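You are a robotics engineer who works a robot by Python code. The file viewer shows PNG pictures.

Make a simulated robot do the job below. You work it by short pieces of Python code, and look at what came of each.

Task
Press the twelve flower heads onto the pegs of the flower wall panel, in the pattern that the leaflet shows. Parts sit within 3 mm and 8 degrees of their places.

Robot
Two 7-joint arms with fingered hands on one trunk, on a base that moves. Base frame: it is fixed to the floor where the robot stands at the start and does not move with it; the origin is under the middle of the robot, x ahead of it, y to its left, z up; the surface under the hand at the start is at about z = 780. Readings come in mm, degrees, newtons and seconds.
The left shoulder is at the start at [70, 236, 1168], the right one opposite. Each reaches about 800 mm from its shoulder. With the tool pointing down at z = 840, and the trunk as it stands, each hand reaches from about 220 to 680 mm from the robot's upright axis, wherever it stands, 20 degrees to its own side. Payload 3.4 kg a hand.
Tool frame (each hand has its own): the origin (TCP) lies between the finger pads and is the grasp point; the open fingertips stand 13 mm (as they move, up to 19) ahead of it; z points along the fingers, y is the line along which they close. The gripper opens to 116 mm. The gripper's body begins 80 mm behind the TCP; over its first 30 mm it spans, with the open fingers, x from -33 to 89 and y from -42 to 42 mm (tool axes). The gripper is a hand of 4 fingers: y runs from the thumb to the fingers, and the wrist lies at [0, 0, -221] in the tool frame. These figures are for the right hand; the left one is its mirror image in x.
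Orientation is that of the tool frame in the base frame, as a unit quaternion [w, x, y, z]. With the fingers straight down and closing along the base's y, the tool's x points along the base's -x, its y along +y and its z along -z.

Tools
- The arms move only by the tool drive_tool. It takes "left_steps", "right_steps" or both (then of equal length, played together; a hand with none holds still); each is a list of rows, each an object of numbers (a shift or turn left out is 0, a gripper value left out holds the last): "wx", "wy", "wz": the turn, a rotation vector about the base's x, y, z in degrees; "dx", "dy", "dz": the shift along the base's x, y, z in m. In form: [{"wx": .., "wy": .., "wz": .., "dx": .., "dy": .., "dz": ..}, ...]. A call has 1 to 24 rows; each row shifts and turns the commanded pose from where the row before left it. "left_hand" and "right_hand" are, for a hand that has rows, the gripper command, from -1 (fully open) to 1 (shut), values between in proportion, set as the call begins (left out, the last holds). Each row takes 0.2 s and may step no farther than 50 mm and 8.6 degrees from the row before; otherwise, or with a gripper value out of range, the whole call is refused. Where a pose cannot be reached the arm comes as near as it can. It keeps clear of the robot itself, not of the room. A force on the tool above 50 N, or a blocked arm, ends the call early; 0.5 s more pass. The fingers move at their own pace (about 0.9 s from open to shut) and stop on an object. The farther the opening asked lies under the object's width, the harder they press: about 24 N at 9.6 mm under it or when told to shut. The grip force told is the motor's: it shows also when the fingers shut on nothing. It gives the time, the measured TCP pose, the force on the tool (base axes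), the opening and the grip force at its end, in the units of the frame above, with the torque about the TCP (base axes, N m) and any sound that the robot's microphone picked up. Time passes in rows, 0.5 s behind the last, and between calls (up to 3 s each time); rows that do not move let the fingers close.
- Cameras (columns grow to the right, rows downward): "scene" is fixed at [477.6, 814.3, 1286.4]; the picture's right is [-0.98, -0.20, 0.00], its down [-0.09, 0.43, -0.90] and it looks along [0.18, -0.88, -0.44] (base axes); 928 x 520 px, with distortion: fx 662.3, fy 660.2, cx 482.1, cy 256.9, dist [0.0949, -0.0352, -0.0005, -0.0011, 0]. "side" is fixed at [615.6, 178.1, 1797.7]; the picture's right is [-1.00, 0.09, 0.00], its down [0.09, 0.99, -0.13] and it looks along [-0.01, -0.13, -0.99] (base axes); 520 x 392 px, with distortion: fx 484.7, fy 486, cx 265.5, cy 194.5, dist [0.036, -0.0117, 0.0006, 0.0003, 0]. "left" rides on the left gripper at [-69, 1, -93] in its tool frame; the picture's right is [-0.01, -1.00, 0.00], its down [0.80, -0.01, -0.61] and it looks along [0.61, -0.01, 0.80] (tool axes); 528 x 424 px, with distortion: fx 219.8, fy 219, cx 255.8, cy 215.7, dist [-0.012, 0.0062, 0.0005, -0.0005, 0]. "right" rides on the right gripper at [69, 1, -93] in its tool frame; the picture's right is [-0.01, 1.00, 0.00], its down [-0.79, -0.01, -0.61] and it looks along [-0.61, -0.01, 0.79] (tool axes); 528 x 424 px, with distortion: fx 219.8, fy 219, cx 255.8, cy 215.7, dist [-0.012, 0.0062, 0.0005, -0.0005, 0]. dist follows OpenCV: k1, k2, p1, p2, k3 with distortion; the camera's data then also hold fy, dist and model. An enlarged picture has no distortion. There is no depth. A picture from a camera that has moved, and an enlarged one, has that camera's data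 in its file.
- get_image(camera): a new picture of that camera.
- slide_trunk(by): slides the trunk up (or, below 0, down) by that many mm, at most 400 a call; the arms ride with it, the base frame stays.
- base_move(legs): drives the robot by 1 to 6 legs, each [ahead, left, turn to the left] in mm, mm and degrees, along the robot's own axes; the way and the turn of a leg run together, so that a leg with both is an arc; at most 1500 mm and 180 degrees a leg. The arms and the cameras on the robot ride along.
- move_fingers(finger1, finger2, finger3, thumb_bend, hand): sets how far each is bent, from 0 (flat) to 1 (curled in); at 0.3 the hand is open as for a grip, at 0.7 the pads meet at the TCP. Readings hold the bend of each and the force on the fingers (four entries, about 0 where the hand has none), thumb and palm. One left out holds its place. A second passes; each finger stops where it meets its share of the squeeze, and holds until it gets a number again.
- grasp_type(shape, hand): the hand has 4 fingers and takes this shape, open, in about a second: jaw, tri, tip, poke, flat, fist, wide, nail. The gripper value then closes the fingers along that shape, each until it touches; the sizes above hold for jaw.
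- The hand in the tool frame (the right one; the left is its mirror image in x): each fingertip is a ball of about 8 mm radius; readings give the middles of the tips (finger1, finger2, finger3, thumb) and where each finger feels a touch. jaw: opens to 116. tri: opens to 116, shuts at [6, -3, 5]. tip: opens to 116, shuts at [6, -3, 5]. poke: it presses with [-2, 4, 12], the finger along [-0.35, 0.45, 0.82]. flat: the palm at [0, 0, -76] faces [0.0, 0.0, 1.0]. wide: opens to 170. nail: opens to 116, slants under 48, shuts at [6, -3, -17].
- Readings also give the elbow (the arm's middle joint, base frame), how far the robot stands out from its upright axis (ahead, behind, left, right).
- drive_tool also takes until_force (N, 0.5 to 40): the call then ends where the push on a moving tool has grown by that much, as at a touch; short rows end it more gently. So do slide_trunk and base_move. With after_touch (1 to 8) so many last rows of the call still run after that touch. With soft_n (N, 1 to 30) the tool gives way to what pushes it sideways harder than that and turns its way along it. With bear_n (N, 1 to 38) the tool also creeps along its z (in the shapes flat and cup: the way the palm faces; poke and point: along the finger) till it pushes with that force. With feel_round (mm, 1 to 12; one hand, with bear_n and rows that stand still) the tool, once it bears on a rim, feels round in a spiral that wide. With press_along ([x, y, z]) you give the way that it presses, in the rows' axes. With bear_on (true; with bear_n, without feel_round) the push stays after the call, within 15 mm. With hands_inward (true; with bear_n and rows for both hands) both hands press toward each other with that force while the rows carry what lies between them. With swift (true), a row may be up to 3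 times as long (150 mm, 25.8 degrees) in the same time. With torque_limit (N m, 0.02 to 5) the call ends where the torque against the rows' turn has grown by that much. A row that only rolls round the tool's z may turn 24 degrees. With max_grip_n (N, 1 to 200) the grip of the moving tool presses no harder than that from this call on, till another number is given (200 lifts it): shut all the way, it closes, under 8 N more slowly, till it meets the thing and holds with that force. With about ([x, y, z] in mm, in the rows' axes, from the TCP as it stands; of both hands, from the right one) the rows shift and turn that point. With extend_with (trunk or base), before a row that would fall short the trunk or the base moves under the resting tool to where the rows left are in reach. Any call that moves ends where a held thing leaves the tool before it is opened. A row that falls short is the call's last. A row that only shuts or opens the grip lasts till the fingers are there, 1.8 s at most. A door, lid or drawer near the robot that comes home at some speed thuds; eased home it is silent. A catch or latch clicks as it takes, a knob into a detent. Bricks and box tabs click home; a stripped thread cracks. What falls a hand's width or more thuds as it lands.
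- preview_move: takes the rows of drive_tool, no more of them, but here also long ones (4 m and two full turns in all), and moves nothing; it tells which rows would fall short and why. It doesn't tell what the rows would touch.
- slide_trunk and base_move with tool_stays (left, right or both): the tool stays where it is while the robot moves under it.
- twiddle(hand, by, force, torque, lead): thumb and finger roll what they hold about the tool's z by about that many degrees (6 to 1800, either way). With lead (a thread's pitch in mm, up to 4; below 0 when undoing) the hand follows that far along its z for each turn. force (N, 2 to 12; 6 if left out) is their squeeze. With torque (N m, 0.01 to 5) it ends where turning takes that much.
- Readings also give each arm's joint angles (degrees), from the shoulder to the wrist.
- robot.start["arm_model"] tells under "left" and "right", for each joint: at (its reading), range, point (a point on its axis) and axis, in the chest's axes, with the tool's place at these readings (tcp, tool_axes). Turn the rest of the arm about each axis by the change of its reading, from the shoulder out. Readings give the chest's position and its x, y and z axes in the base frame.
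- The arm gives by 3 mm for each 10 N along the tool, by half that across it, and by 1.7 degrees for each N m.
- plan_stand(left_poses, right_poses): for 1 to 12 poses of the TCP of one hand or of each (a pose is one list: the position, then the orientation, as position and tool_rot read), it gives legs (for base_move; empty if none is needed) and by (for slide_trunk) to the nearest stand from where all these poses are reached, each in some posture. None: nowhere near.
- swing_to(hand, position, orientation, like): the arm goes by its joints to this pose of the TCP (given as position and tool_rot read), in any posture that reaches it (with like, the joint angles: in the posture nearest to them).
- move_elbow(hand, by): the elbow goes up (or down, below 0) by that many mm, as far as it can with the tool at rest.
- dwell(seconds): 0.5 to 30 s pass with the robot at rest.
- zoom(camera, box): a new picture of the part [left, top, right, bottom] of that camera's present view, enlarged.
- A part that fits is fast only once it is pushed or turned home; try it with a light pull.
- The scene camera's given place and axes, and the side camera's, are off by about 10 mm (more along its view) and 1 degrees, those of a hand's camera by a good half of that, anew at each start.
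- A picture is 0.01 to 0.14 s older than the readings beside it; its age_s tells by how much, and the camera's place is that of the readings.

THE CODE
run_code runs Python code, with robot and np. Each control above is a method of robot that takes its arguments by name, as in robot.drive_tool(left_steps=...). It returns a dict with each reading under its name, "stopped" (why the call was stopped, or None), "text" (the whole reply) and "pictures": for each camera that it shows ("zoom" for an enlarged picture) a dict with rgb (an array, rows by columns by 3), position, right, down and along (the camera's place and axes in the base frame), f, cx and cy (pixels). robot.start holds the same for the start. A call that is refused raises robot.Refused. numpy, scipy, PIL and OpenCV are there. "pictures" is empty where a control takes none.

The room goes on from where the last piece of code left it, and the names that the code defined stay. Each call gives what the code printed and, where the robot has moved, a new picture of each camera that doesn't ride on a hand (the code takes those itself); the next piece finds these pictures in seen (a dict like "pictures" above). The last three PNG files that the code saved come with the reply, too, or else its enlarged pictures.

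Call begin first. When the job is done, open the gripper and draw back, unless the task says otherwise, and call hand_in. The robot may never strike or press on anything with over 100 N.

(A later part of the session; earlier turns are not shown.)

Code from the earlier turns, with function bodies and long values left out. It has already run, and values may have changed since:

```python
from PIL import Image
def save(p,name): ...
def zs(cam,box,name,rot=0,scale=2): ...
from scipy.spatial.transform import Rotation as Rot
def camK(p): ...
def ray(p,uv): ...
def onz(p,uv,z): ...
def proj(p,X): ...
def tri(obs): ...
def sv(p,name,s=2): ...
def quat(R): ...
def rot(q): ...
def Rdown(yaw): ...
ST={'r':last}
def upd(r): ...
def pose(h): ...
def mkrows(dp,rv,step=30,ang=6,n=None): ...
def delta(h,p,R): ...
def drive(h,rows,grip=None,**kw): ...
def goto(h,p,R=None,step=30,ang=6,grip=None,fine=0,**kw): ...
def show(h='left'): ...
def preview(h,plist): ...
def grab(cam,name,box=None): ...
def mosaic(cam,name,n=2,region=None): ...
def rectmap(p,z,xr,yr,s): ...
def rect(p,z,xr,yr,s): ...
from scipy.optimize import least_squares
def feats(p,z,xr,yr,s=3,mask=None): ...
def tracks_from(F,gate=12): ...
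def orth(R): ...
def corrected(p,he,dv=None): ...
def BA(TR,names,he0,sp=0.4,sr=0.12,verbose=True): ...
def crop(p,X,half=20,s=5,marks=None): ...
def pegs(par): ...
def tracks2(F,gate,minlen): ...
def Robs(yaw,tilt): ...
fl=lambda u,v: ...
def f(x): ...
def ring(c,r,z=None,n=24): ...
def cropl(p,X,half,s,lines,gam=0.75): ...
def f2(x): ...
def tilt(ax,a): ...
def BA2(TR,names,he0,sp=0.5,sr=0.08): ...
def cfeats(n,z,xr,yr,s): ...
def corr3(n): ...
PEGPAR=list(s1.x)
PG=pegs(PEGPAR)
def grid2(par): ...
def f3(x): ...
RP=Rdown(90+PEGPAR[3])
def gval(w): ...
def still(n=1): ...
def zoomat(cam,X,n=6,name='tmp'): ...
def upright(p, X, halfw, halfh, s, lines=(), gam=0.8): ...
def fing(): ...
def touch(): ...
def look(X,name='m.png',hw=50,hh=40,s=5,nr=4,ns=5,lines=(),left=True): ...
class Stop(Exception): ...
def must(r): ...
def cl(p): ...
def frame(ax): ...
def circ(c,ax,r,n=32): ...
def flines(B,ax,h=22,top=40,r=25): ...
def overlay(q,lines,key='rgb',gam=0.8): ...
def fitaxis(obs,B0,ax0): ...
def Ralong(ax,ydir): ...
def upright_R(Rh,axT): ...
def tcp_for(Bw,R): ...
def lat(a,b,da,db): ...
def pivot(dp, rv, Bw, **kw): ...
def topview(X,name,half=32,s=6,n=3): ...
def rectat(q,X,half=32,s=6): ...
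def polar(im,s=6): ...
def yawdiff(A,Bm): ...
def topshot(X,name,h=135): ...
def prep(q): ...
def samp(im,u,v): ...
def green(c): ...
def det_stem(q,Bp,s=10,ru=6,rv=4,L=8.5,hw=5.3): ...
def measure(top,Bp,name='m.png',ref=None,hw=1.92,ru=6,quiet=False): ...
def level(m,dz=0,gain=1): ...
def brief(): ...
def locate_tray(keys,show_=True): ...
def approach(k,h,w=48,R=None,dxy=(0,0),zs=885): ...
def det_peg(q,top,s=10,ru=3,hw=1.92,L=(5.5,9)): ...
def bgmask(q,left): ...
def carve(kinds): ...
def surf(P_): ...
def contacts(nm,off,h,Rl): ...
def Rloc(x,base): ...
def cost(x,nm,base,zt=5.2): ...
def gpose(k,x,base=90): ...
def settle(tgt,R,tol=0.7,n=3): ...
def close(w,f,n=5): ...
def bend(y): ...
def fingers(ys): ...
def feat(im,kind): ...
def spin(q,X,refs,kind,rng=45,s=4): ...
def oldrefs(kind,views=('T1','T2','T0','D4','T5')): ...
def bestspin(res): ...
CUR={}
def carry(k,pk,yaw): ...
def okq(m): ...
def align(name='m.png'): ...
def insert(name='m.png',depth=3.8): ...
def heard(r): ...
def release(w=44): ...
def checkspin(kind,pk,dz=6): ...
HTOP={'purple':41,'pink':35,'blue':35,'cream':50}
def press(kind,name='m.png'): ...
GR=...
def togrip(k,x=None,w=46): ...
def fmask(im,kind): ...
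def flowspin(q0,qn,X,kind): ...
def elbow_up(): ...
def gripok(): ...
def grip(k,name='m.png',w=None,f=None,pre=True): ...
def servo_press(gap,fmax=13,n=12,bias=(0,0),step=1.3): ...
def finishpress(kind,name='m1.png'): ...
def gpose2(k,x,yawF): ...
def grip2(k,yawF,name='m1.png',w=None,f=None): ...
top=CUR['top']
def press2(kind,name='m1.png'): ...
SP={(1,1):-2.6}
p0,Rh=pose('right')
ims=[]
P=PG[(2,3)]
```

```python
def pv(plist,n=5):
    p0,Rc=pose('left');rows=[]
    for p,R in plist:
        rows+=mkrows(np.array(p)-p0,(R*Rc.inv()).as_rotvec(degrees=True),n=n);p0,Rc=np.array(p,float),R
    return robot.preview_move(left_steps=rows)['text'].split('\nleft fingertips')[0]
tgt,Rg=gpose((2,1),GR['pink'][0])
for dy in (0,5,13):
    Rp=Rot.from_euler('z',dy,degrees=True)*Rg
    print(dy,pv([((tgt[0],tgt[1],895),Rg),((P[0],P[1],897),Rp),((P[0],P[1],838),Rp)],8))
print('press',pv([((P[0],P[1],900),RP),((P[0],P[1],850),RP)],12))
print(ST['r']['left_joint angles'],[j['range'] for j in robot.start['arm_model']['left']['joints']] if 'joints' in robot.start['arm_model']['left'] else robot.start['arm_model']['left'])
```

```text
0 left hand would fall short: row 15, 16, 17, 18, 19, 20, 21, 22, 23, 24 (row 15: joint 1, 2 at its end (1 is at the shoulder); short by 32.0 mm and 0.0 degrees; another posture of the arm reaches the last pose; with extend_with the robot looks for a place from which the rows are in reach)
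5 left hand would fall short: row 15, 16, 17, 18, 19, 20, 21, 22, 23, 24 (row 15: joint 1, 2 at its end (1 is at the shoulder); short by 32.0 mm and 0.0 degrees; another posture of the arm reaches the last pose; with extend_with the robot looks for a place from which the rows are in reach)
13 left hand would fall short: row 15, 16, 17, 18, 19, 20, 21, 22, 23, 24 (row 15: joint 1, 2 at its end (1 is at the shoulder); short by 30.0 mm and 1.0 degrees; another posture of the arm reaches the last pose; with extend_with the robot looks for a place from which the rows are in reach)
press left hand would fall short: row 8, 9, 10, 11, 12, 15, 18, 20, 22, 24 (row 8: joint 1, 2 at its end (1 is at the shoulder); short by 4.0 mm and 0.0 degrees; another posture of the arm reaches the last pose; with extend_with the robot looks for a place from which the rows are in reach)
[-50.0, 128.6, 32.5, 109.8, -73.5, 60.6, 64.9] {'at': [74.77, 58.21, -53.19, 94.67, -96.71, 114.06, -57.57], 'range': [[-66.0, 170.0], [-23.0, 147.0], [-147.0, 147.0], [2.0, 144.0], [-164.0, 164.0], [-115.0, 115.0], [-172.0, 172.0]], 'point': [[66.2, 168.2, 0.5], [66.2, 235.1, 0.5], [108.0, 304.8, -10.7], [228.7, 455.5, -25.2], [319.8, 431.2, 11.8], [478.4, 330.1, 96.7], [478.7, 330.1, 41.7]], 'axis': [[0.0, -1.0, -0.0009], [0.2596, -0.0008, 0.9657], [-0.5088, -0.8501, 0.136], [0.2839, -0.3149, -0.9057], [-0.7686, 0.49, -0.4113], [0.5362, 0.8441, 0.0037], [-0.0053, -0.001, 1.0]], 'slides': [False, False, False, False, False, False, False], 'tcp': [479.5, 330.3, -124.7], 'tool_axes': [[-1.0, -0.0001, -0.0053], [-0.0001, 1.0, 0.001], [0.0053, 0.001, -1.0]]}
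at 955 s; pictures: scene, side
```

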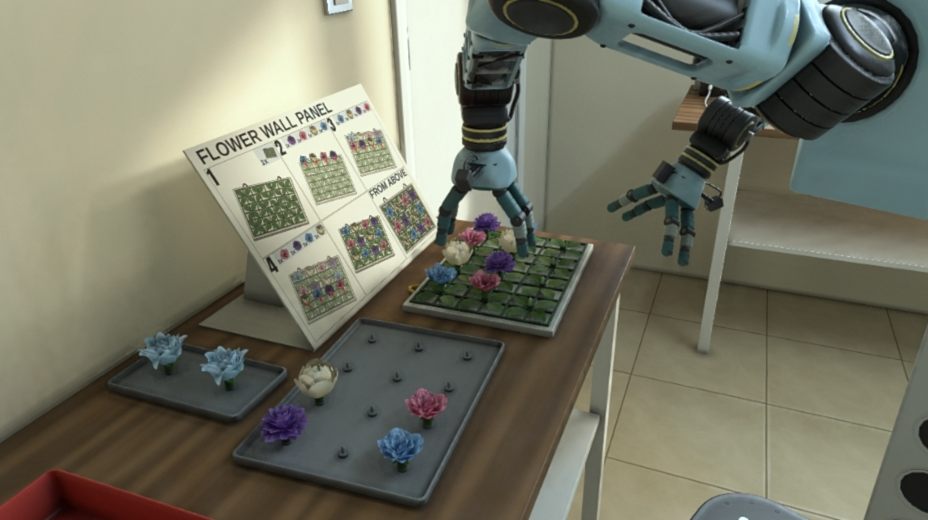

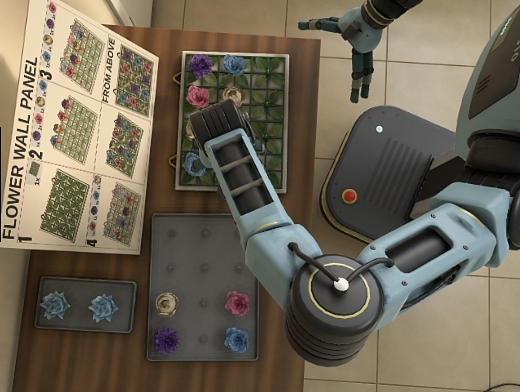

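```python
print(ST['r']['left_elbow'])
r=upd(robot.move_elbow(hand='left',by=-80));print(r['left_elbow'],r['left_joint angles'],r['left_position'])
for dy in (0,13):
    Rp=Rot.from_euler('z',dy,degrees=True)*Rg
    print(dy,pv([((tgt[0],tgt[1],895),Rg),((P[0],P[1],897),Rp),((P[0],P[1],838),Rp)],8))
print('press',pv([((P[0],P[1],900),RP),((P[0],P[1],850),RP)],12))
```

```text
[541.0, 232.3, 1268.6]
[546.3, 253.8, 1215.3] [-64.5, 119.5, 52.4, 109.7, -83.2, 71.8, 67.3] [653.7, -17.0, 901.3]
0 left hand would fall short: row 15, 16, 17, 18, 19, 20, 21, 22, 23, 24 (row 15: joint 1, 2 at its end (1 is at the shoulder); short by 32.0 mm and 0.0 degrees; another posture of the arm reaches the last pose; with extend_with the robot looks for a place from which the rows are in reach)
13 left hand would fall short: row 15, 16, 17, 18, 19, 20, 21, 22, 23, 24 (row 15: joint 1, 2 at its end (1 is at the shoulder); short by 30.0 mm and 1.0 degrees; another posture of the arm reaches the last pose; with extend_with the robot looks for a place from which the rows are in reach)
press left hand would fall short: row 8, 9, 10, 11, 12, 15, 18, 20, 22, 24 (row 8: joint 1, 2 at its end (1 is at the shoulder); short by 4.0 mm and 0.0 degrees; another posture of the arm reaches the last pose; with extend_with the robot looks for a place from which the rows are in reach)
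at 957 s; pictures: scene, side
```

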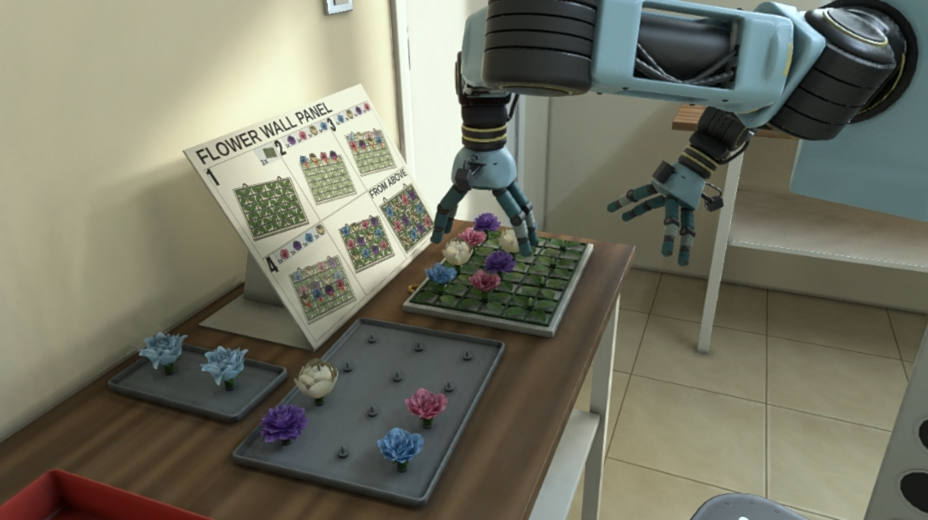

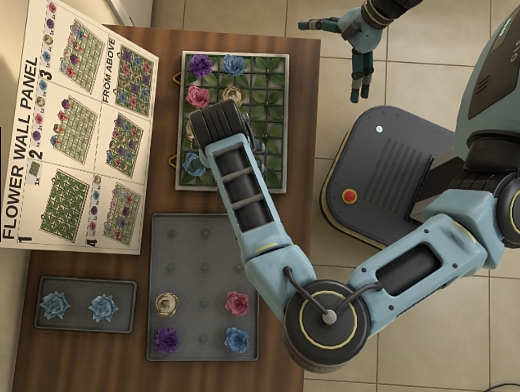

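```python
AM=robot.start['arm_model']['left']
def fk(q,r=None):
    r=ST['r'] if r is None else r
    R=Rot.identity();t=np.zeros(3);pts=[]
    for a0,p,ax,qq in zip(AM['at'],AM['point'],AM['axis'],q):
        p=np.array(p);Rj=Rot.from_rotvec(np.array(ax)/np.linalg.norm(ax)*(qq-a0),degrees=True)
        pts.append(R.apply(p)+t)
        t=R.apply(p-Rj.apply(p))+t;R=R*Rj
    C=np.array(r['chest axes']).T;c0=np.array(r['chest position'])
    tcp=c0+C@(R.apply(AM['tcp'])+t);Rt=Rot.from_matrix(C@R.as_matrix()@np.array(AM['tool_axes']).T)
    return tcp,Rt,[c0+C@p for p in pts]
q=np.array(ST['r']['left_joint angles']);t_,R_,pts=fk(q);print(t_,pose('left')[0],(R_*pose('left')[1].inv()).as_rotvec(degrees=True),pts[3])
def ik(p,R,q0,w=0.02):
    lo,hi=np.array(AM['range']).T
    def f(q):
        t,Rq,_=fk(q);return np.r_[t-p,3*(Rq*R.inv()).as_rotvec(degrees=True),w*(q-q0)]
    s=least_squares(f,np.clip(q0,lo+1,hi-1),bounds=(lo,hi));return s.x,np.linalg.norm(s.fun[:6])
pS=np.array([600,130,960.])
qa1,e1=ik(pS,RP,np.array([-24.3,90,17.9,118.6,-95.9,85.8,52.6]));qb1,e2=ik(pS,RP,np.array([80,88,-86,118.6,-95.9,85.8,52.6]))
print(qa1,e1,qb1,e2)
for pS in ([648,118,960.],[680,150,960.],[660,180,960.]):
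    pS=np.array(pS)
    qa1,e1=ik(pS,RP,np.array([-24.3,90,17.9,118.6,-95.9,85.8,52.6]));qb1,e2=ik(pS,RP,np.array([80,88,-86,118.6,-95.9,85.8,52.6]))
    dev=[fk(qa1+(qb1-qa1)*s)[0]-pS for s in np.linspace(0,1,11)]
    print(pS,qa1.round(0),qb1.round(0),e1,e2,np.abs(dev).max(0),fk(qa1)[2][3],fk(qb1)[2][3])
print(ik(np.array([P[0],P[1],840]),RP,np.array([90,40,-90,100,-96,86,52])))
```

```text
[649.37 -15.81 902.51] [653.7 -17.  901.3] [-0.09 -0.16  0.09] [ 543.44  255.94 1214.73]
[-26.18  72.82  36.68 129.63 -96.15 106.95  52.86] 0.009684352170921489 [ 84.46  99.68 -81.32 129.68 -87.19  91.92  53.31] 0.0025742460708941387
[648. 118. 960.] [-19.  88.  24. 118. -90.  95.  50.] [ 85.  91. -81. 118. -88.  93.  50.] 0.0028731793114218627 0.0017155161389516551 [0.76 6.51 1.6 ] [ 461.83  358.09 1155.38] [ 461.33  358.62 1165.84]
[680. 150. 960.] [-20.  86.  25. 110. -91.  96.  42.] [ 84.  91. -81. 110. -89.  93.  42.] 0.004121980594775261 0.003690992718259753 [ 1.9  10.86  3.07] [ 460.17  359.04 1150.55] [ 459.42  359.96 1165.98]
[660. 180. 960.] [-26.  74.  38. 114. -99. 106.  38.] [ 84.  99. -82. 115. -88.  92.  39.] 0.008884973574888908 0.0036803569848608917 [12.   55.41 16.51] [ 433.47  367.91 1101.8 ] [ 428.79  378.42 1169.41]
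(array([  78.7 ,   25.03,  -93.92,   90.95, -100.43,   81.56,   90.23]), np.float64(0.007389961073991369))
at 957 s; pictures: none, as the robot has not moved
```

```python
pS=np.array([648,118,960.])
p0,_=pose('left');must(goto('left',(p0[0]-5,p0[1],960),RP,grip=gval(46)));must(goto('left',pS,RP))
r=ST['r'];print(r['left_joint angles'],r['left_elbow'])
if abs(r['left_elbow'][2]-1160)>12: r=upd(robot.move_elbow(hand='left',by=float(1160-r['left_elbow'][2])))
q=np.array(r['left_joint angles']);print(q,r['left_elbow'])
qb1,e2=ik(pS,RP,np.array([85,90,-81,118,-88,93,50.]))
dev=[fk(q+(qb1-q)*s)[0]-pS for s in np.linspace(0,1,11)];print(np.abs(dev).max(0))
if np.abs(dev).max()<45:
    r=upd(robot.swing_to(hand='left',position=[float(v) for v in pS],orientation=[float(v) for v in quat(RP)],like=[float(v) for v in qb1]))
    print(r['stopped'],r['left_joint angles'],r['left_elbow'],r['left_position'])
    for dy in (0,13):
        Rp=Rot.from_euler('z',dy,degrees=True)*Rg
        print(dy,pv([((tgt[0],tgt[1],895),Rg),((P[0],P[1],897),Rp),((P[0],P[1],838),Rp)],8))
```

```text
[-35.1, 88.3, 38.7, 118.3, -89.5, 93.6, 50.4] [460.6, 357.1, 1162.1]
[-35.1  88.3  38.7 118.3 -89.5  93.6  50.4] [460.6, 357.1, 1162.1]
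[0.76 5.63 2.34]
None [-35.1, 87.3, 38.3, 119.2, -90.6, 93.6, 50.7] [458.4, 359.3, 1161.3] [648.5, 118.6, 959.5]
0 every row is in reach
13 every row is in reach
at 962 s; pictures: scene, side
```

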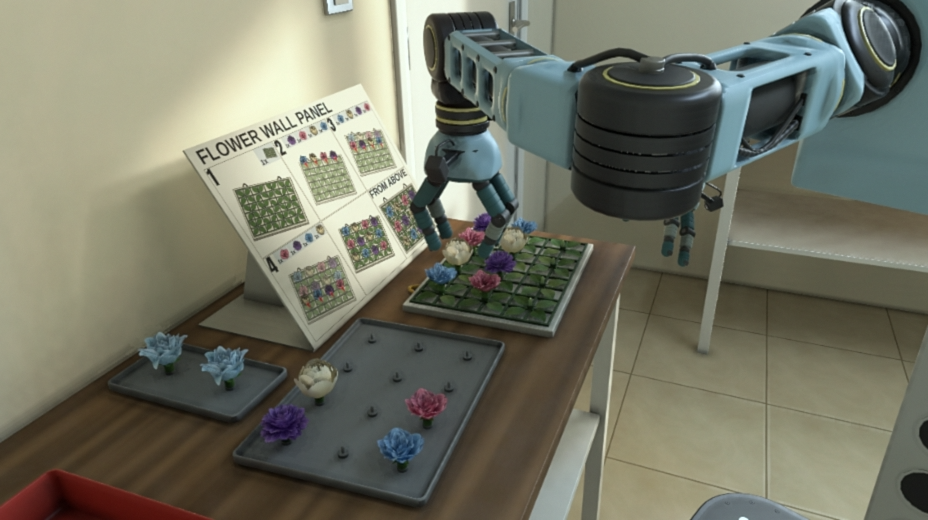

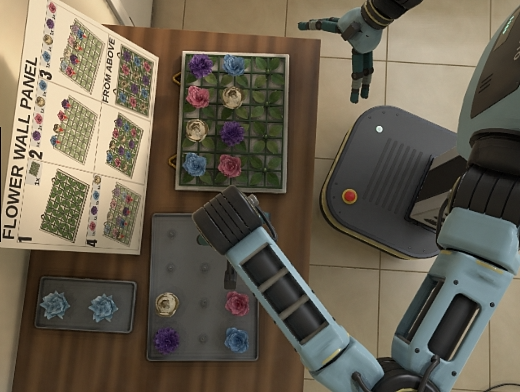

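```python
q=np.array(ST['r']['left_joint angles'])
for pB in ([648,95,960.],[648,60,960.],[648,20,960.]):
    pB=np.array(pB);qb1,e2=ik(pB,RP,np.array([85,80,-81,118,-88,93,50.]))
    dev=np.array([fk(q+(qb1-q)*s)[0]-(pS+(pB-pS)*s) for s in np.linspace(0,1,11)]);print(pB,qb1.round(0),dev.min(0),dev.max(0))
pB=np.array([648,60,960.]);qb1,e2=ik(pB,RP,np.array([85,80,-81,118,-88,93,50.]))
r=upd(robot.swing_to(hand='left',position=[float(v) for v in pB],orientation=[float(v) for v in quat(RP)],like=[float(v) for v in qb1]))
print(r['stopped'],r['left_joint angles'],r['left_elbow'],r['left_position'])
```

```text
[648.  95. 960.] [ 84.  87. -82. 118. -89.  92.  54.] [-4.67 -6.57 -2.57] [0.   1.49 2.53]
[648.  60. 960.] [ 84.  80. -82. 116. -90.  92.  59.] [-7.62 -7.4  -9.17] [0.   3.86 2.53]
[648.  20. 960.] [ 84.  72. -82. 113. -90.  93.  64.] [-10.57  -9.84 -16.74] [ 0.   10.88  2.53]
None [72.7, 80.7, -70.4, 117.4, -91.5, 93.3, 59.3] [497.3, 329.4, 1164.4] [647.7, 60.8, 960.7]
at 966 s; pictures: scene, side
```

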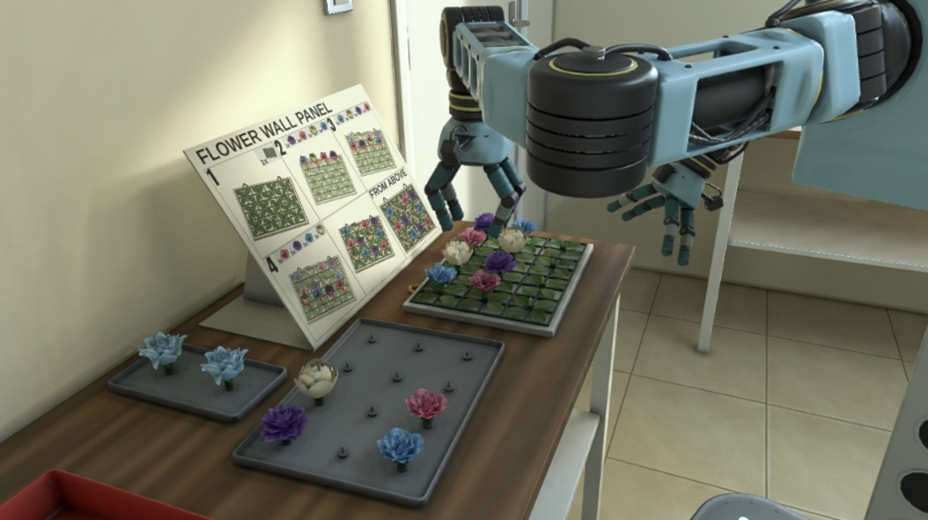

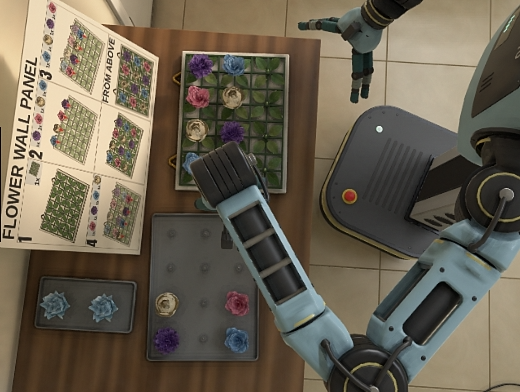

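```python
tp_,cs=locate_tray([(0,0),(0,1),(2,0),(2,1)]);TRPAR=tp_;TG=grid2(TRPAR);RT=Rdown(90+TRPAR[3])
k=(2,1);togrip(k);print(ST['r']['left_joint angles'],ST['r']['left_elbow'])
yaw=grip2(k,TRPAR[3]);
p0,Rh=pose('left');Rp=Rot.from_euler('z',PEGPAR[3]-yaw,degrees=True)*Rh
print(pv([((p0[0],p0[1],897),Rh),((P[0],P[1],897),Rp),((P[0],P[1],838),Rp)],8))
gripok()
```

```text
tray [728.08 211.72  -6.1 ] shift [6.18 0.41 1.71] res [-0.65  0.51  0.66 -0.13 -0.11 -0.2   0.16 -0.19] [0.95, 0.98, 0.96, 0.97]
err [-1.4   0.2   0.59]
[57.3, 98.6, -82.8, 104.8, -94.3, 69.3, 40.3] [433.1, 375.4, 1174.1]
z 820.7 F [0.02, -0.15, 0.33] w 30.8 g 3.5 ff [3.6, 1.0, 2.2, 0.1, 1.9, 0.0] tz [4.9, 5.7, 2.2, 5.1] tipz [4.0, 3.7, 3.7, 4.1]
yaw old refs -19.8059977953364 0.69 pre-grip ref -19.09899315078356 0.78 before -6.098993150783559
[[-18.9, 24.9, 4.0], [18.1, 19.1, 3.7], [18.8, -21.5, 3.7], [-18.0, -21.9, 4.1]]
every row is in reach
dz [ 0.9  2.  -1.5  1. ] mean 0.4
at 977 s; pictures: scene, side, m1.png
```

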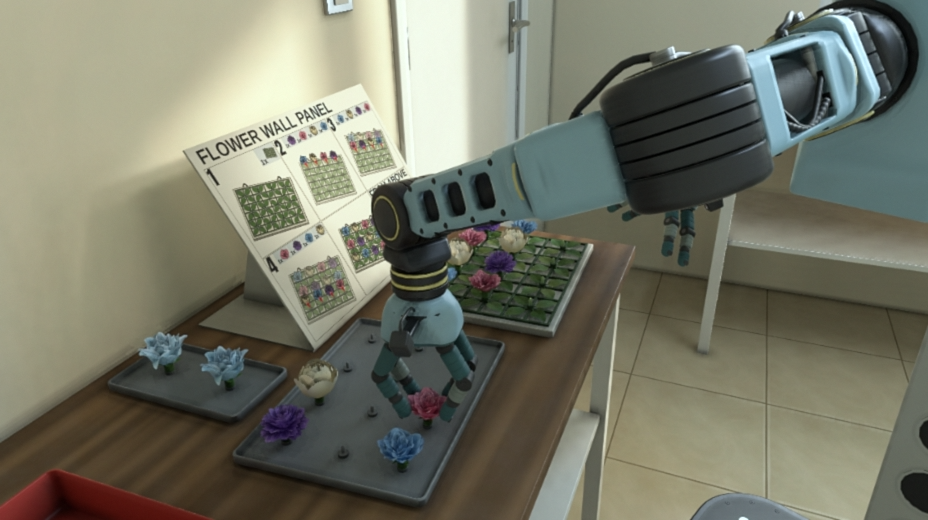

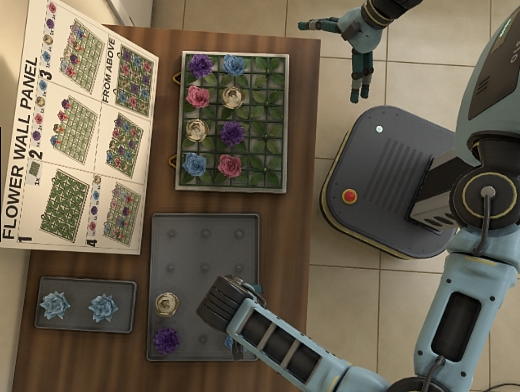

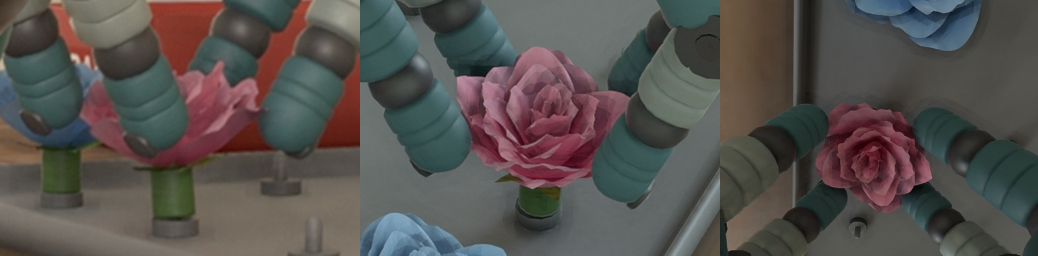

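```python
carry(k,(2,3),yaw-1);print(ST['r']['left_joint angles'],ST['r']['left_elbow']);m=align('m1.png')
```

```text
z 833.9 F [0.3, -0.2, -0.2] w 30.8 g 3.6 ff [3.5, 1.0, 2.1, 0.0, 1.9, 0.0] tz [4.9, 6.1, 2.3, 4.5] tipz [4.0, 3.7, 3.7, 4.1]
z 854.9 F [0.4, 0.2, 0.1] w 29.4 g 3.5 ff [2.3, 1.0, 1.4, 0.0, 1.8, 0.1] tz [7.1, 5.6, 0.2, 5.9] tipz [4.3, 2.8, 3.7, 4.1]
[70.1, 21.5, -79.2, 86.6, -105.1, 95.4, 108.5] [557.1, 70.1, 1073.3]
off [ 0.78 -2.39] lean [-6.24  6.74] gap 10.8 q [4.05 3.81 2.61 1.8 ] tcp [ 555.4 -221.9  854.9] F [0.4, 0.2, 0.1] w 29.4
off [-0.22  0.91] lean [-0.39 -1.8 ] gap 7.4 q [3.87 4.14 2.62 1.86] tcp [ 556.1 -221.6  850.1] F [-0.6, -0.1, 0.5] w 29.4
off [ 0.4  -0.44] lean [-0.3  -2.93] gap 4.1 q [3.6  4.14 2.6  1.82] tcp [ 559.2 -223.7  847.1] F [-0.7, -0.4, 0.7] w 29.4
off [ 1.02 -0.75] lean [0. 0.] gap 1.4 q [3.63 4.05 2.66 1.83] tcp [ 557.9 -223.3  844.6] F [0.1, -0.1, -0.3] w 29.4
off [0.63 0.13] lean [-1.97 -1.54] gap 1.4 q [3.66 3.97 2.61 1.83] tcp [ 558.5 -222.4  844.5] F [0.1, -0.4, -0.5] w 29.4
at 994 s; pictures: scene, side, m1.png
```

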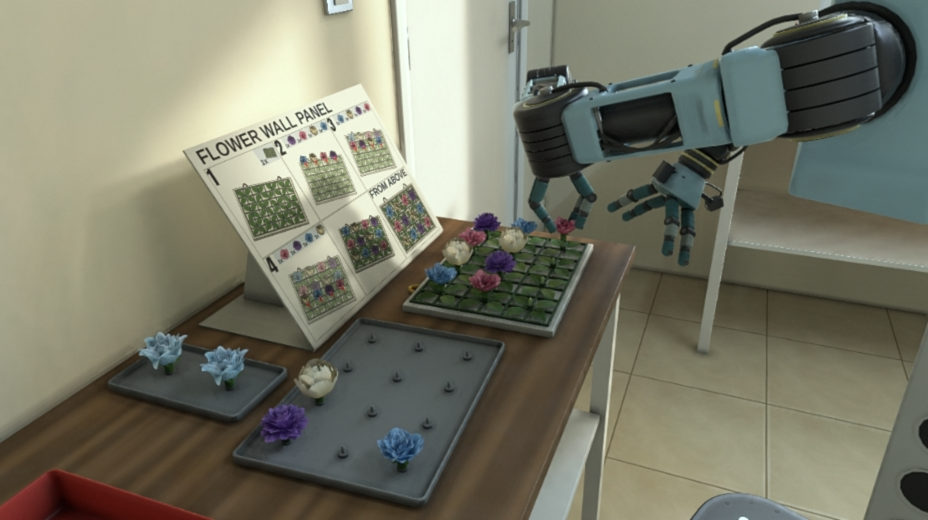

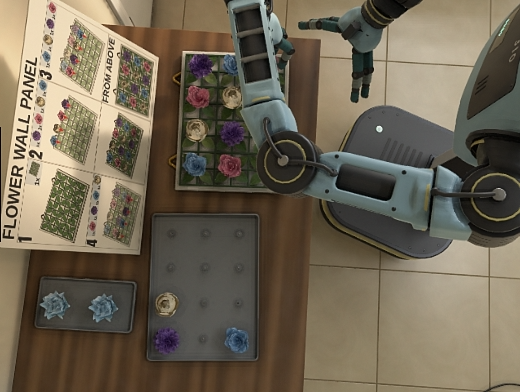

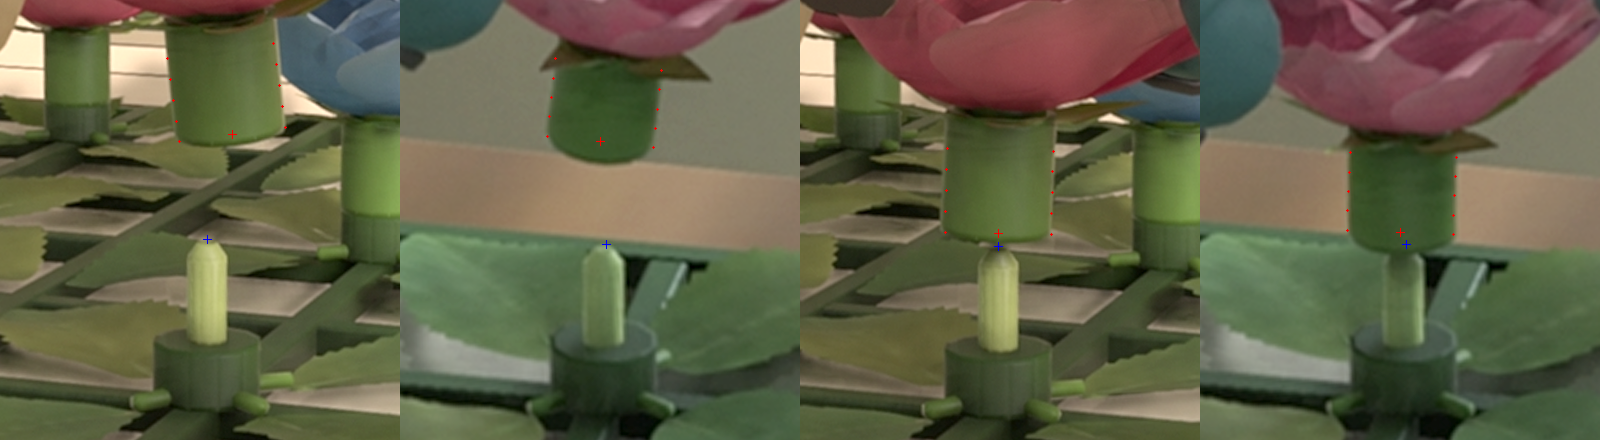

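```python
insert('m2.png');release();e=checkspin('pink',(2,3));elbow_up()
top=CUR['top'];m=measure(top,top+[0,0,CUR['m']['gap']],name='m1.png',ru=2.5)
```

```text
gap 0.9 off [0.45 0.12] lean [-1. -3.] F [-0.03, 0.01, -0.05] w 29.4 ff [2.7, 0.9, 1.4, 0.0, 2.0, 0.0] q [3.5 4.  2.7 1.8]
gap 0.9 off [0.37 0.16] lean [ 1. -2.] F [0.08, 0.03, -0.02] w 29.4 ff [2.6, 1.0, 1.3, 0.1, 2.0, 0.0] q [3.5 4.1 2.6 1.9]
gap 0.2 off [0.21 0.12] lean [-2. -3.] F [0.0, -0.21, -0.26] w 29.4 ff [2.7, 0.9, 1.3, 0.0, 2.0, 0.1] q [3.5 4.  2.7 1.9]
gap -0.8 off [0.29 0.09] lean [-2.  2.] F [-0.16, -0.35, 0.68] w 29.3 ff [1.8, 1.7, 0.7, 0.1, 1.6, 0.1] q [3.5 3.8 2.6 1.9]
gap -2.7 off [ 0.34 -0.15] lean [-3.  2.] F [-0.25, -0.95, 1.1] w 29.3 ff [1.8, 1.3, 0.8, 0.0, 1.8, 0.0] q [3.7 3.8 2.7 1.8]
gap -2.6 off [ 0.26 -0.16] lean [-3.  3.] F [-0.03, 0.29, 1.83] w 29.5 ff [2.8, 1.5, 0.9, 0.1, 3.2, 0.0] q [3.7 3.7 2.6 1.8]
gap -3.2 off [ 0.27 -0.29] lean [-3.  4.] F [-1.1, 1.09, 2.29] w 29.5 ff [3.9, 1.9, 1.4, 0.0, 3.4, 0.1] q [3.7 3.7 2.6 1.7]
gap -3.2 off [ 0.35 -0.28] lean [-4.  4.] F [-0.92, 0.63, 2.92] w 29.5 ff [3.8, 2.1, 1.4, 0.1, 3.4, 0.0] q [3.7 3.7 2.5 1.7]
gap -4.7 off [ 0.34 -0.09] lean [-3.  2.] F [-1.69, 0.2, 3.56] w 29.5 ff [4.8, 2.4, 1.2, 0.0, 3.2, 0.0] q [3.6 3.6 2.3 1.5]
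spin error -2.6 0.58
elbow [572.8, 84.9, 1155.2]
off [-0.42 -0.36] lean [-3.93  3.79] gap -4.6 q [3.71 3.56 2.42 1.41] tcp [ 556.6 -217.5  898.5] F [-0.7, 0.9, 0.1] w 44.3
at 1010 s; pictures: scene, side, m2.png, m1.png
```

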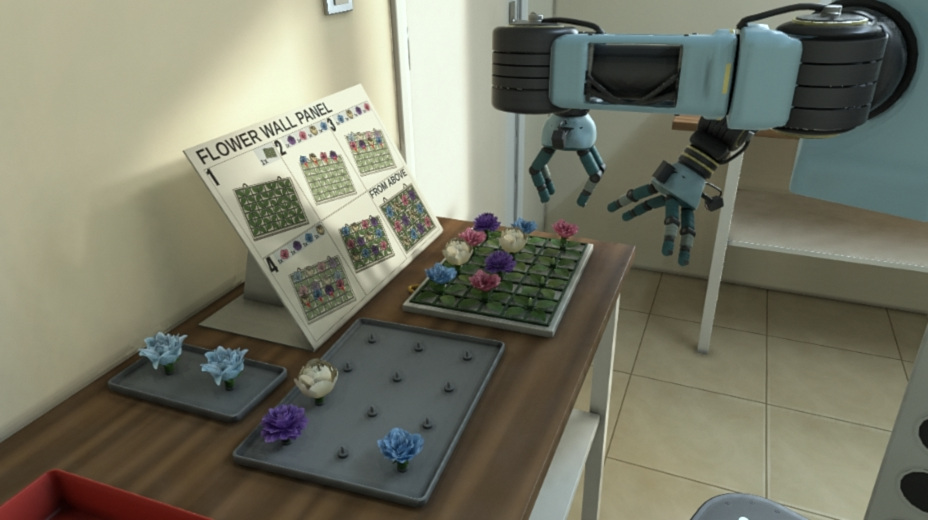

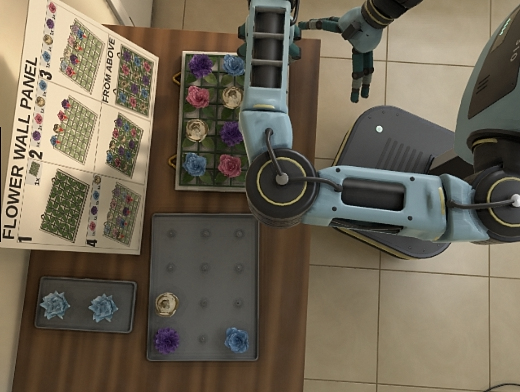

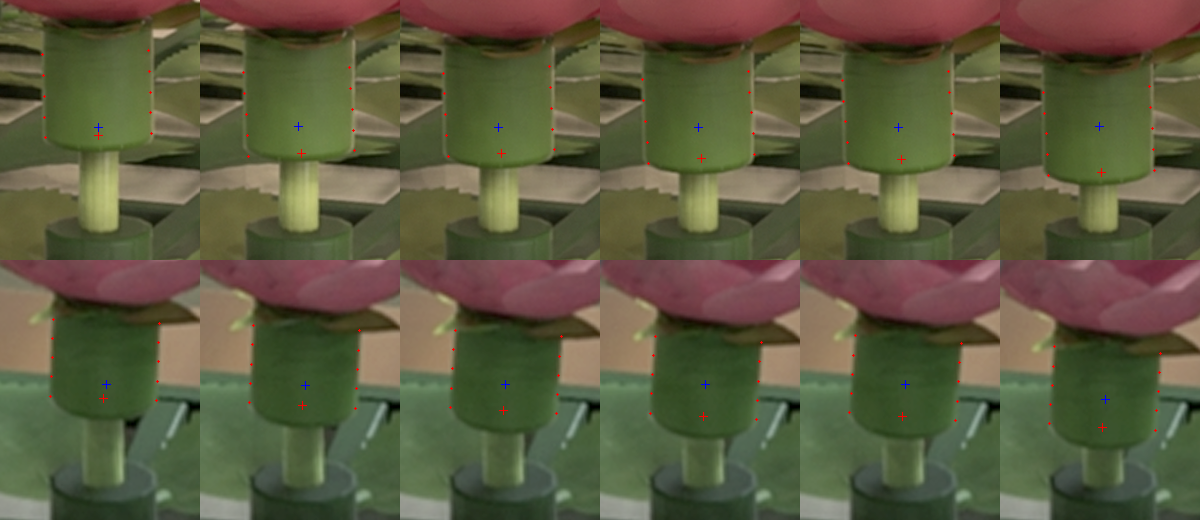

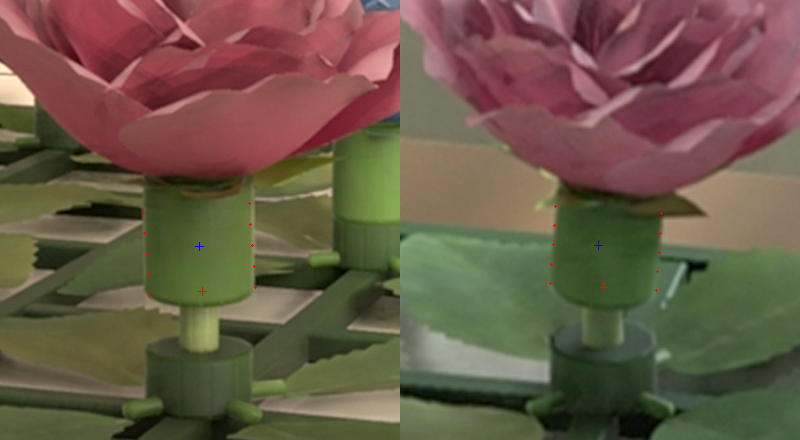

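```python
press2('pink')
```

```text
STOPPED stopped in row 6 (left hand): the force on the tool changed by as much as was asked; the commanded pose now lies on the row's line, as far along as the tool got
z 860.3 F [-0.5, 0.2, -0.3] w 0.0 g 0.0 ff [0.2, 0.1, 0.0, 0.1, 0.0, 0.0] tz [] tipz [-21.0, -20.8, -21.0, 6.2]
z 860.0 [0.32 0.4  0.48] [] | z 859.5 [-0.18  0.54  2.95] [] | z 858.2 [-0.47  0.48  6.46] [] | z 857.8 [0.44 0.46 7.33] [] | z 855.2 [0.46 0.76 6.77] ['heard: snap'] | z 855.1 [0.81 0.38 5.43] [] | z 854.2 [1.17 1.14 9.07] [] | z 853.4 [ 2.21  0.02 11.19] [] | 
spin error 1.4 0.66
at 1028 s; pictures: scene, side, m1.png
```

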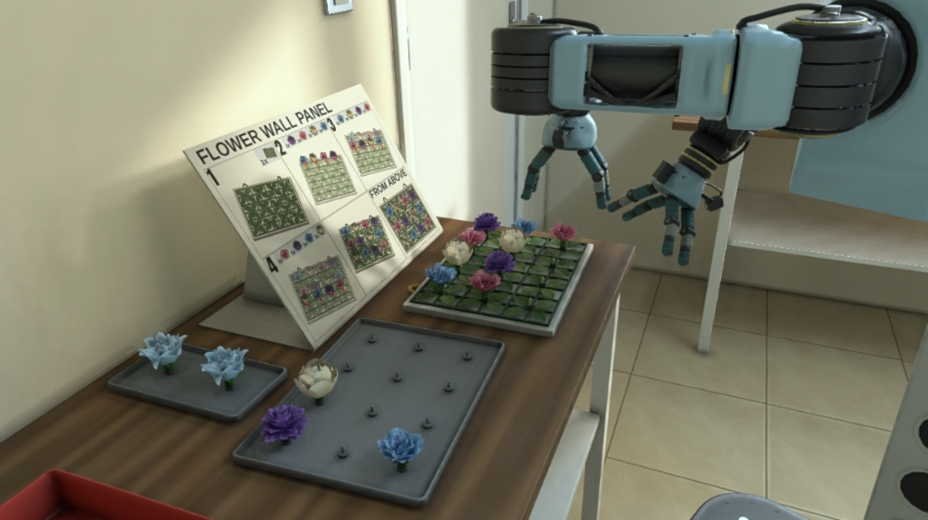

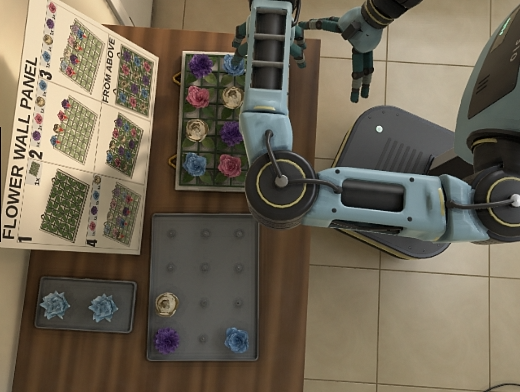

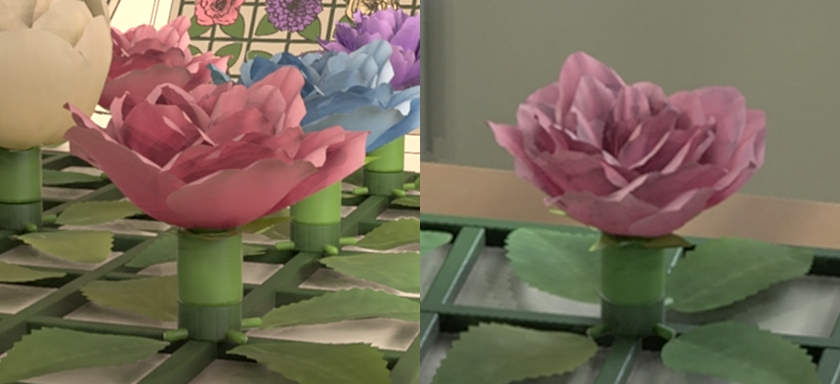

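```python
tp_,cs=locate_tray([(0,0),(0,1),(2,0)]);TRPAR=tp_;TG=grid2(TRPAR);RT=Rdown(90+TRPAR[3])
k=(0,0);P=PG[(2,2)];tgt,Rg=gpose(k,GR['purple'][0]);print(tgt)
t=pv([((tgt[0],tgt[1],895),Rg),(tgt,Rg),((P[0],P[1],897),RP),((P[0],P[1],838),RP)],6);print(t)
if t.startswith('every'):
    togrip(k);print(ST['r']['left_joint angles'],ST['r']['left_elbow'])
    yaw=grip2(k,TRPAR[3],w=28,f=4.8);gripok()
```

```text
tray [728.09 211.69  -6.09] shift [6.19 0.39 1.72] res [-0.59  0.48  0.67 -0.16 -0.   -0.31] [0.95, 0.95, 0.96]
[807.74 307.67 817.01]
every row is in reach
err [1.76 1.33 0.69]
[72.6, 74.7, -93.2, 51.1, -80.8, 71.5, -0.7] [514.5, 305.1, 1130.9]
z 818.3 F [-0.07, -0.21, 0.11] w 35.4 g 4.7 ff [3.7, 2.8, 3.9, 0.0, 2.3, 0.1] tz [4.1, 4.4, 6.6, 4.9] tipz [3.4, 4.9, 3.7, 4.0]
yaw old refs -2.8059977953364 0.27 pre-grip ref -4.088868326831344 0.77 before -6.088868326831344
[[-19.0, 26.3, 3.4], [18.7, 25.0, 4.9], [19.7, -25.1, 3.7], [-18.0, -23.5, 4.0]]
dz [ 0.7 -0.5  2.9  0.9] mean 1.1
at 1043 s; pictures: scene, side, m1.png
```

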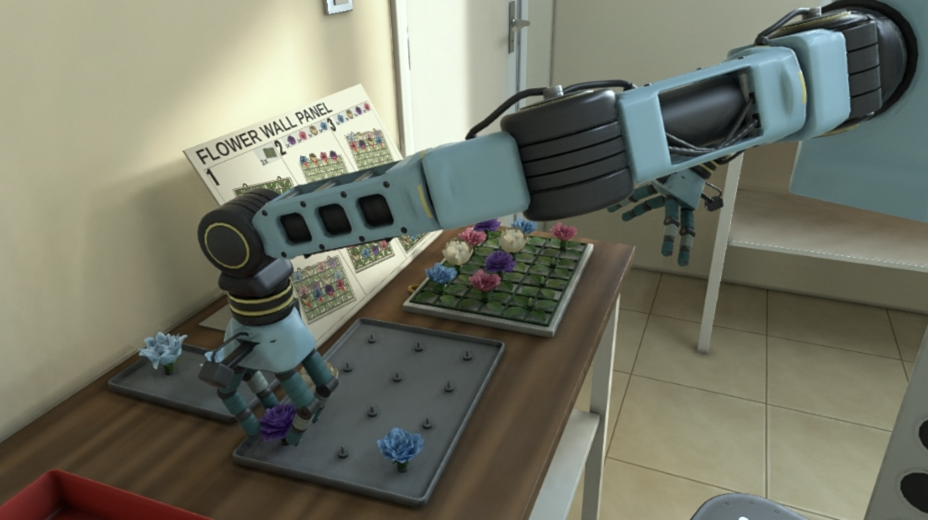

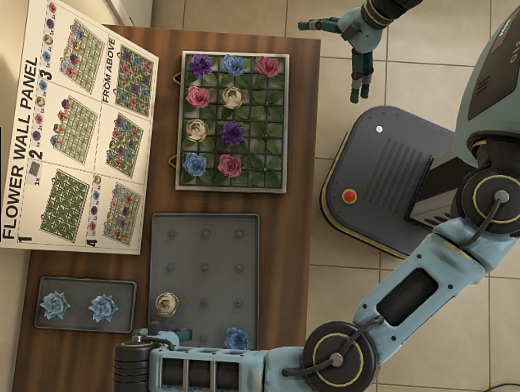

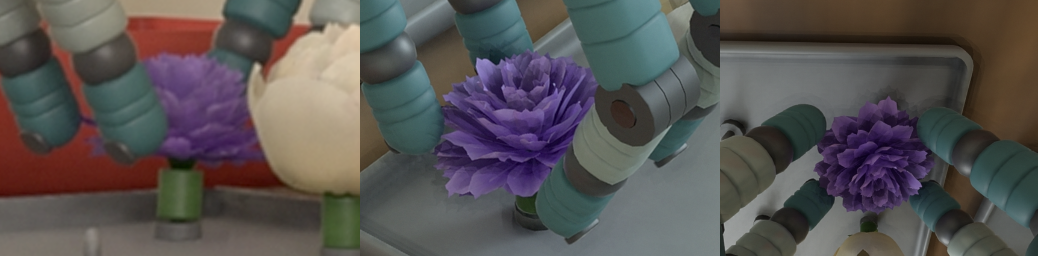

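```python
carry(k,(2,2),yaw);print(ST['r']['left_joint angles'],ST['r']['left_elbow']);m=align('m1.png')
```

```text
z 830.9 F [0.2, -0.1, 0.0] w 35.4 g 4.6 ff [3.6, 2.9, 4.0, 0.0, 2.5, 0.0] tz [4.4, 4.1, 6.4, 5.0] tipz [3.4, 4.9, 3.7, 4.0]
z 852.7 F [-0.2, 0.5, -0.4] w 35.3 g 4.5 ff [4.1, 3.1, 3.6, 0.1, 2.5, 0.0] tz [3.9, 3.7, 7.0, 5.0] tipz [3.9, 3.8, 3.7, 4.0]
[79.9, 39.2, -93.8, 105.6, -100.6, 82.8, 88.6] [573.6, 148.8, 1120.6]
off [ 0.17 -3.46] lean [7.57 1.83] gap 12.2 q [3.88 3.71 2.42 1.76] tcp [ 567.  -150.1  852.7] F [-0.2, 0.5, -0.4] w 35.3
off [-0.31  0.13] lean [2.91 2.06] gap 7.5 q [3.46 3.83 2.05 1.78] tcp [ 561.  -148.6  848.7] F [0.6, -0.1, -1.3] w 35.3
off [ 0.26 -0.41] lean [1.05 5.54] gap 5.8 q [3.29 3.84 2.07 1.76] tcp [ 561.  -148.5  847.8] F [0.7, 0.6, -0.3] w 35.3
off [1.   0.31] lean [-0.27  3.01] gap 3.9 q [3.54 3.81 2.08 1.75] tcp [ 563.6 -148.1  845. ] F [0.5, 0.5, 0.3] w 35.2
off [ 0.24 -0.24] lean [-0.99 -0.48] gap 1.9 q [3.69 3.8  2.09 1.69] tcp [ 562.9 -148.2  844.1] F [0.3, -0.3, 0.4] w 35.2
at 1062 s; pictures: scene, side, m1.png
```

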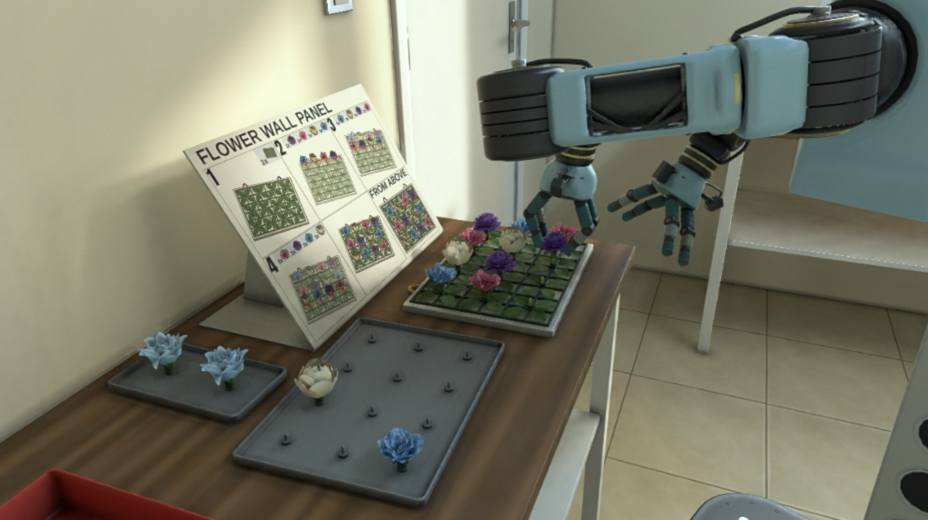

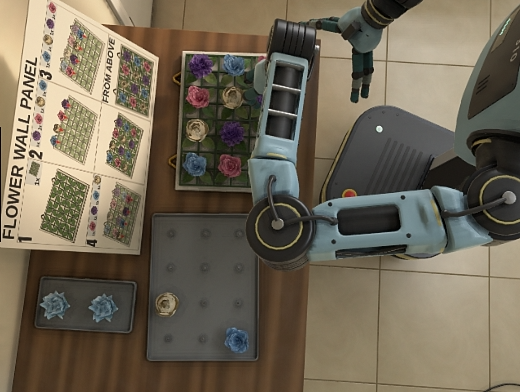

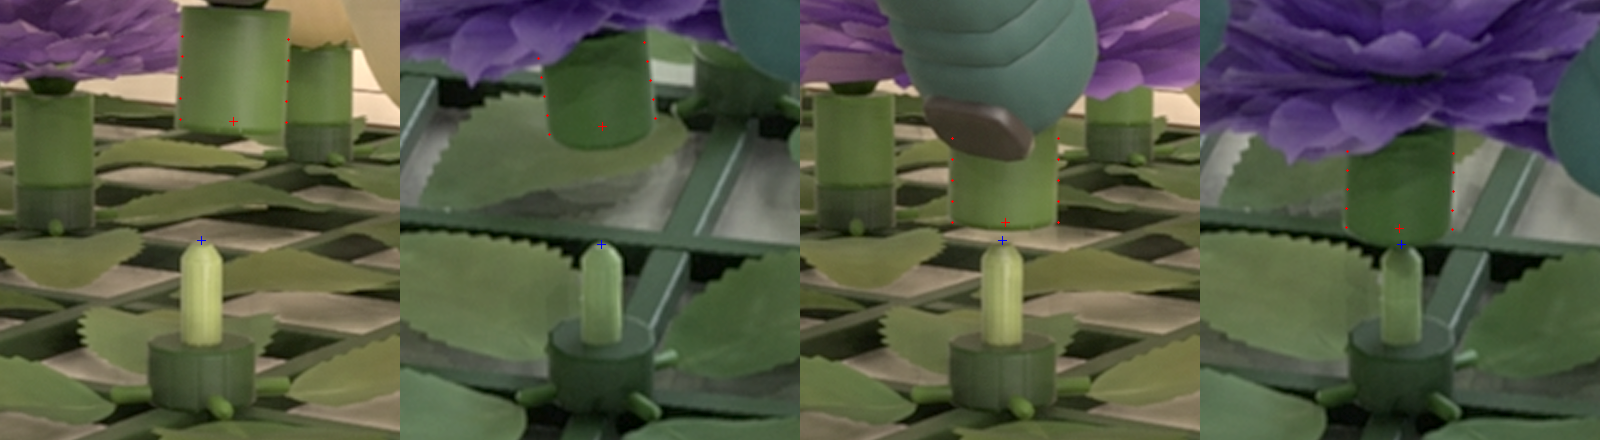

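```python
insert('m2.png');release(46);e=checkspin('purple',(2,2));elbow_up()
top=CUR['top'];m=measure(top,top+[0,0,CUR['m']['gap']],name='m1.png',ru=2.5)
```

```text
gap 1.1 off [-0.75 -0.18] lean [-5. -2.] F [-0.06, -0.11, 0.11] w 35.2 ff [4.1, 3.1, 3.4, 0.1, 2.5, 0.0] q [3.7 3.6 2.  1.7]
gap -0.6 off [-0.11  0.81] lean [-4. -5.] F [0.18, 0.05, -0.01] w 35.2 ff [4.1, 3.2, 3.4, 0.0, 2.5, 0.0] q [3.4 3.7 2.  1.6]
gap -1.8 off [-0.02 -0.2 ] lean [ 2. -1.] F [0.05, -1.13, 0.85] w 35.0 ff [3.8, 3.5, 4.4, 0.1, 2.5, 0.1] q [3.3 3.5 2.  1.6]
gap -2.2 off [ 0.31 -0.22] lean [-0.  1.] F [0.67, -1.24, 2.02] w 35.0 ff [3.9, 3.2, 5.0, 0.1, 2.7, 0.0] q [3.2 3.5 1.9 1.5]
gap -2.2 off [ 0.3  -0.11] lean [-0.  1.] F [0.95, -1.19, 1.92] w 35.0 ff [3.9, 3.3, 5.0, 0.0, 2.7, 0.0] q [3.2 3.5 2.  1.5]
gap -2.9 off [0.2  0.14] lean [ 0. -2.] F [1.6, -1.09, 2.63] w 35.0 ff [3.9, 3.2, 5.5, 0.0, 3.2, 0.0] q [3.2 3.6 1.9 1.5]
gap -5.0 off [0.26 0.03] lean [2. 1.] F [0.86, -1.18, 3.14] w 34.1 ff [4.4, 3.6, 5.4, 0.0, 3.0, 0.0] q [3.4 3.6 1.9 1.4]
spin error -3.6 0.71
off [0.3  0.44] lean [ 2.85 -3.  ] gap -4.1 q [3.37 3.44 1.95 1.44] tcp [ 566.6 -149.3  897.2] F [0.1, 0.5, -0.3] w 46.2
at 1073 s; pictures: scene, side, m2.png, m1.png
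```

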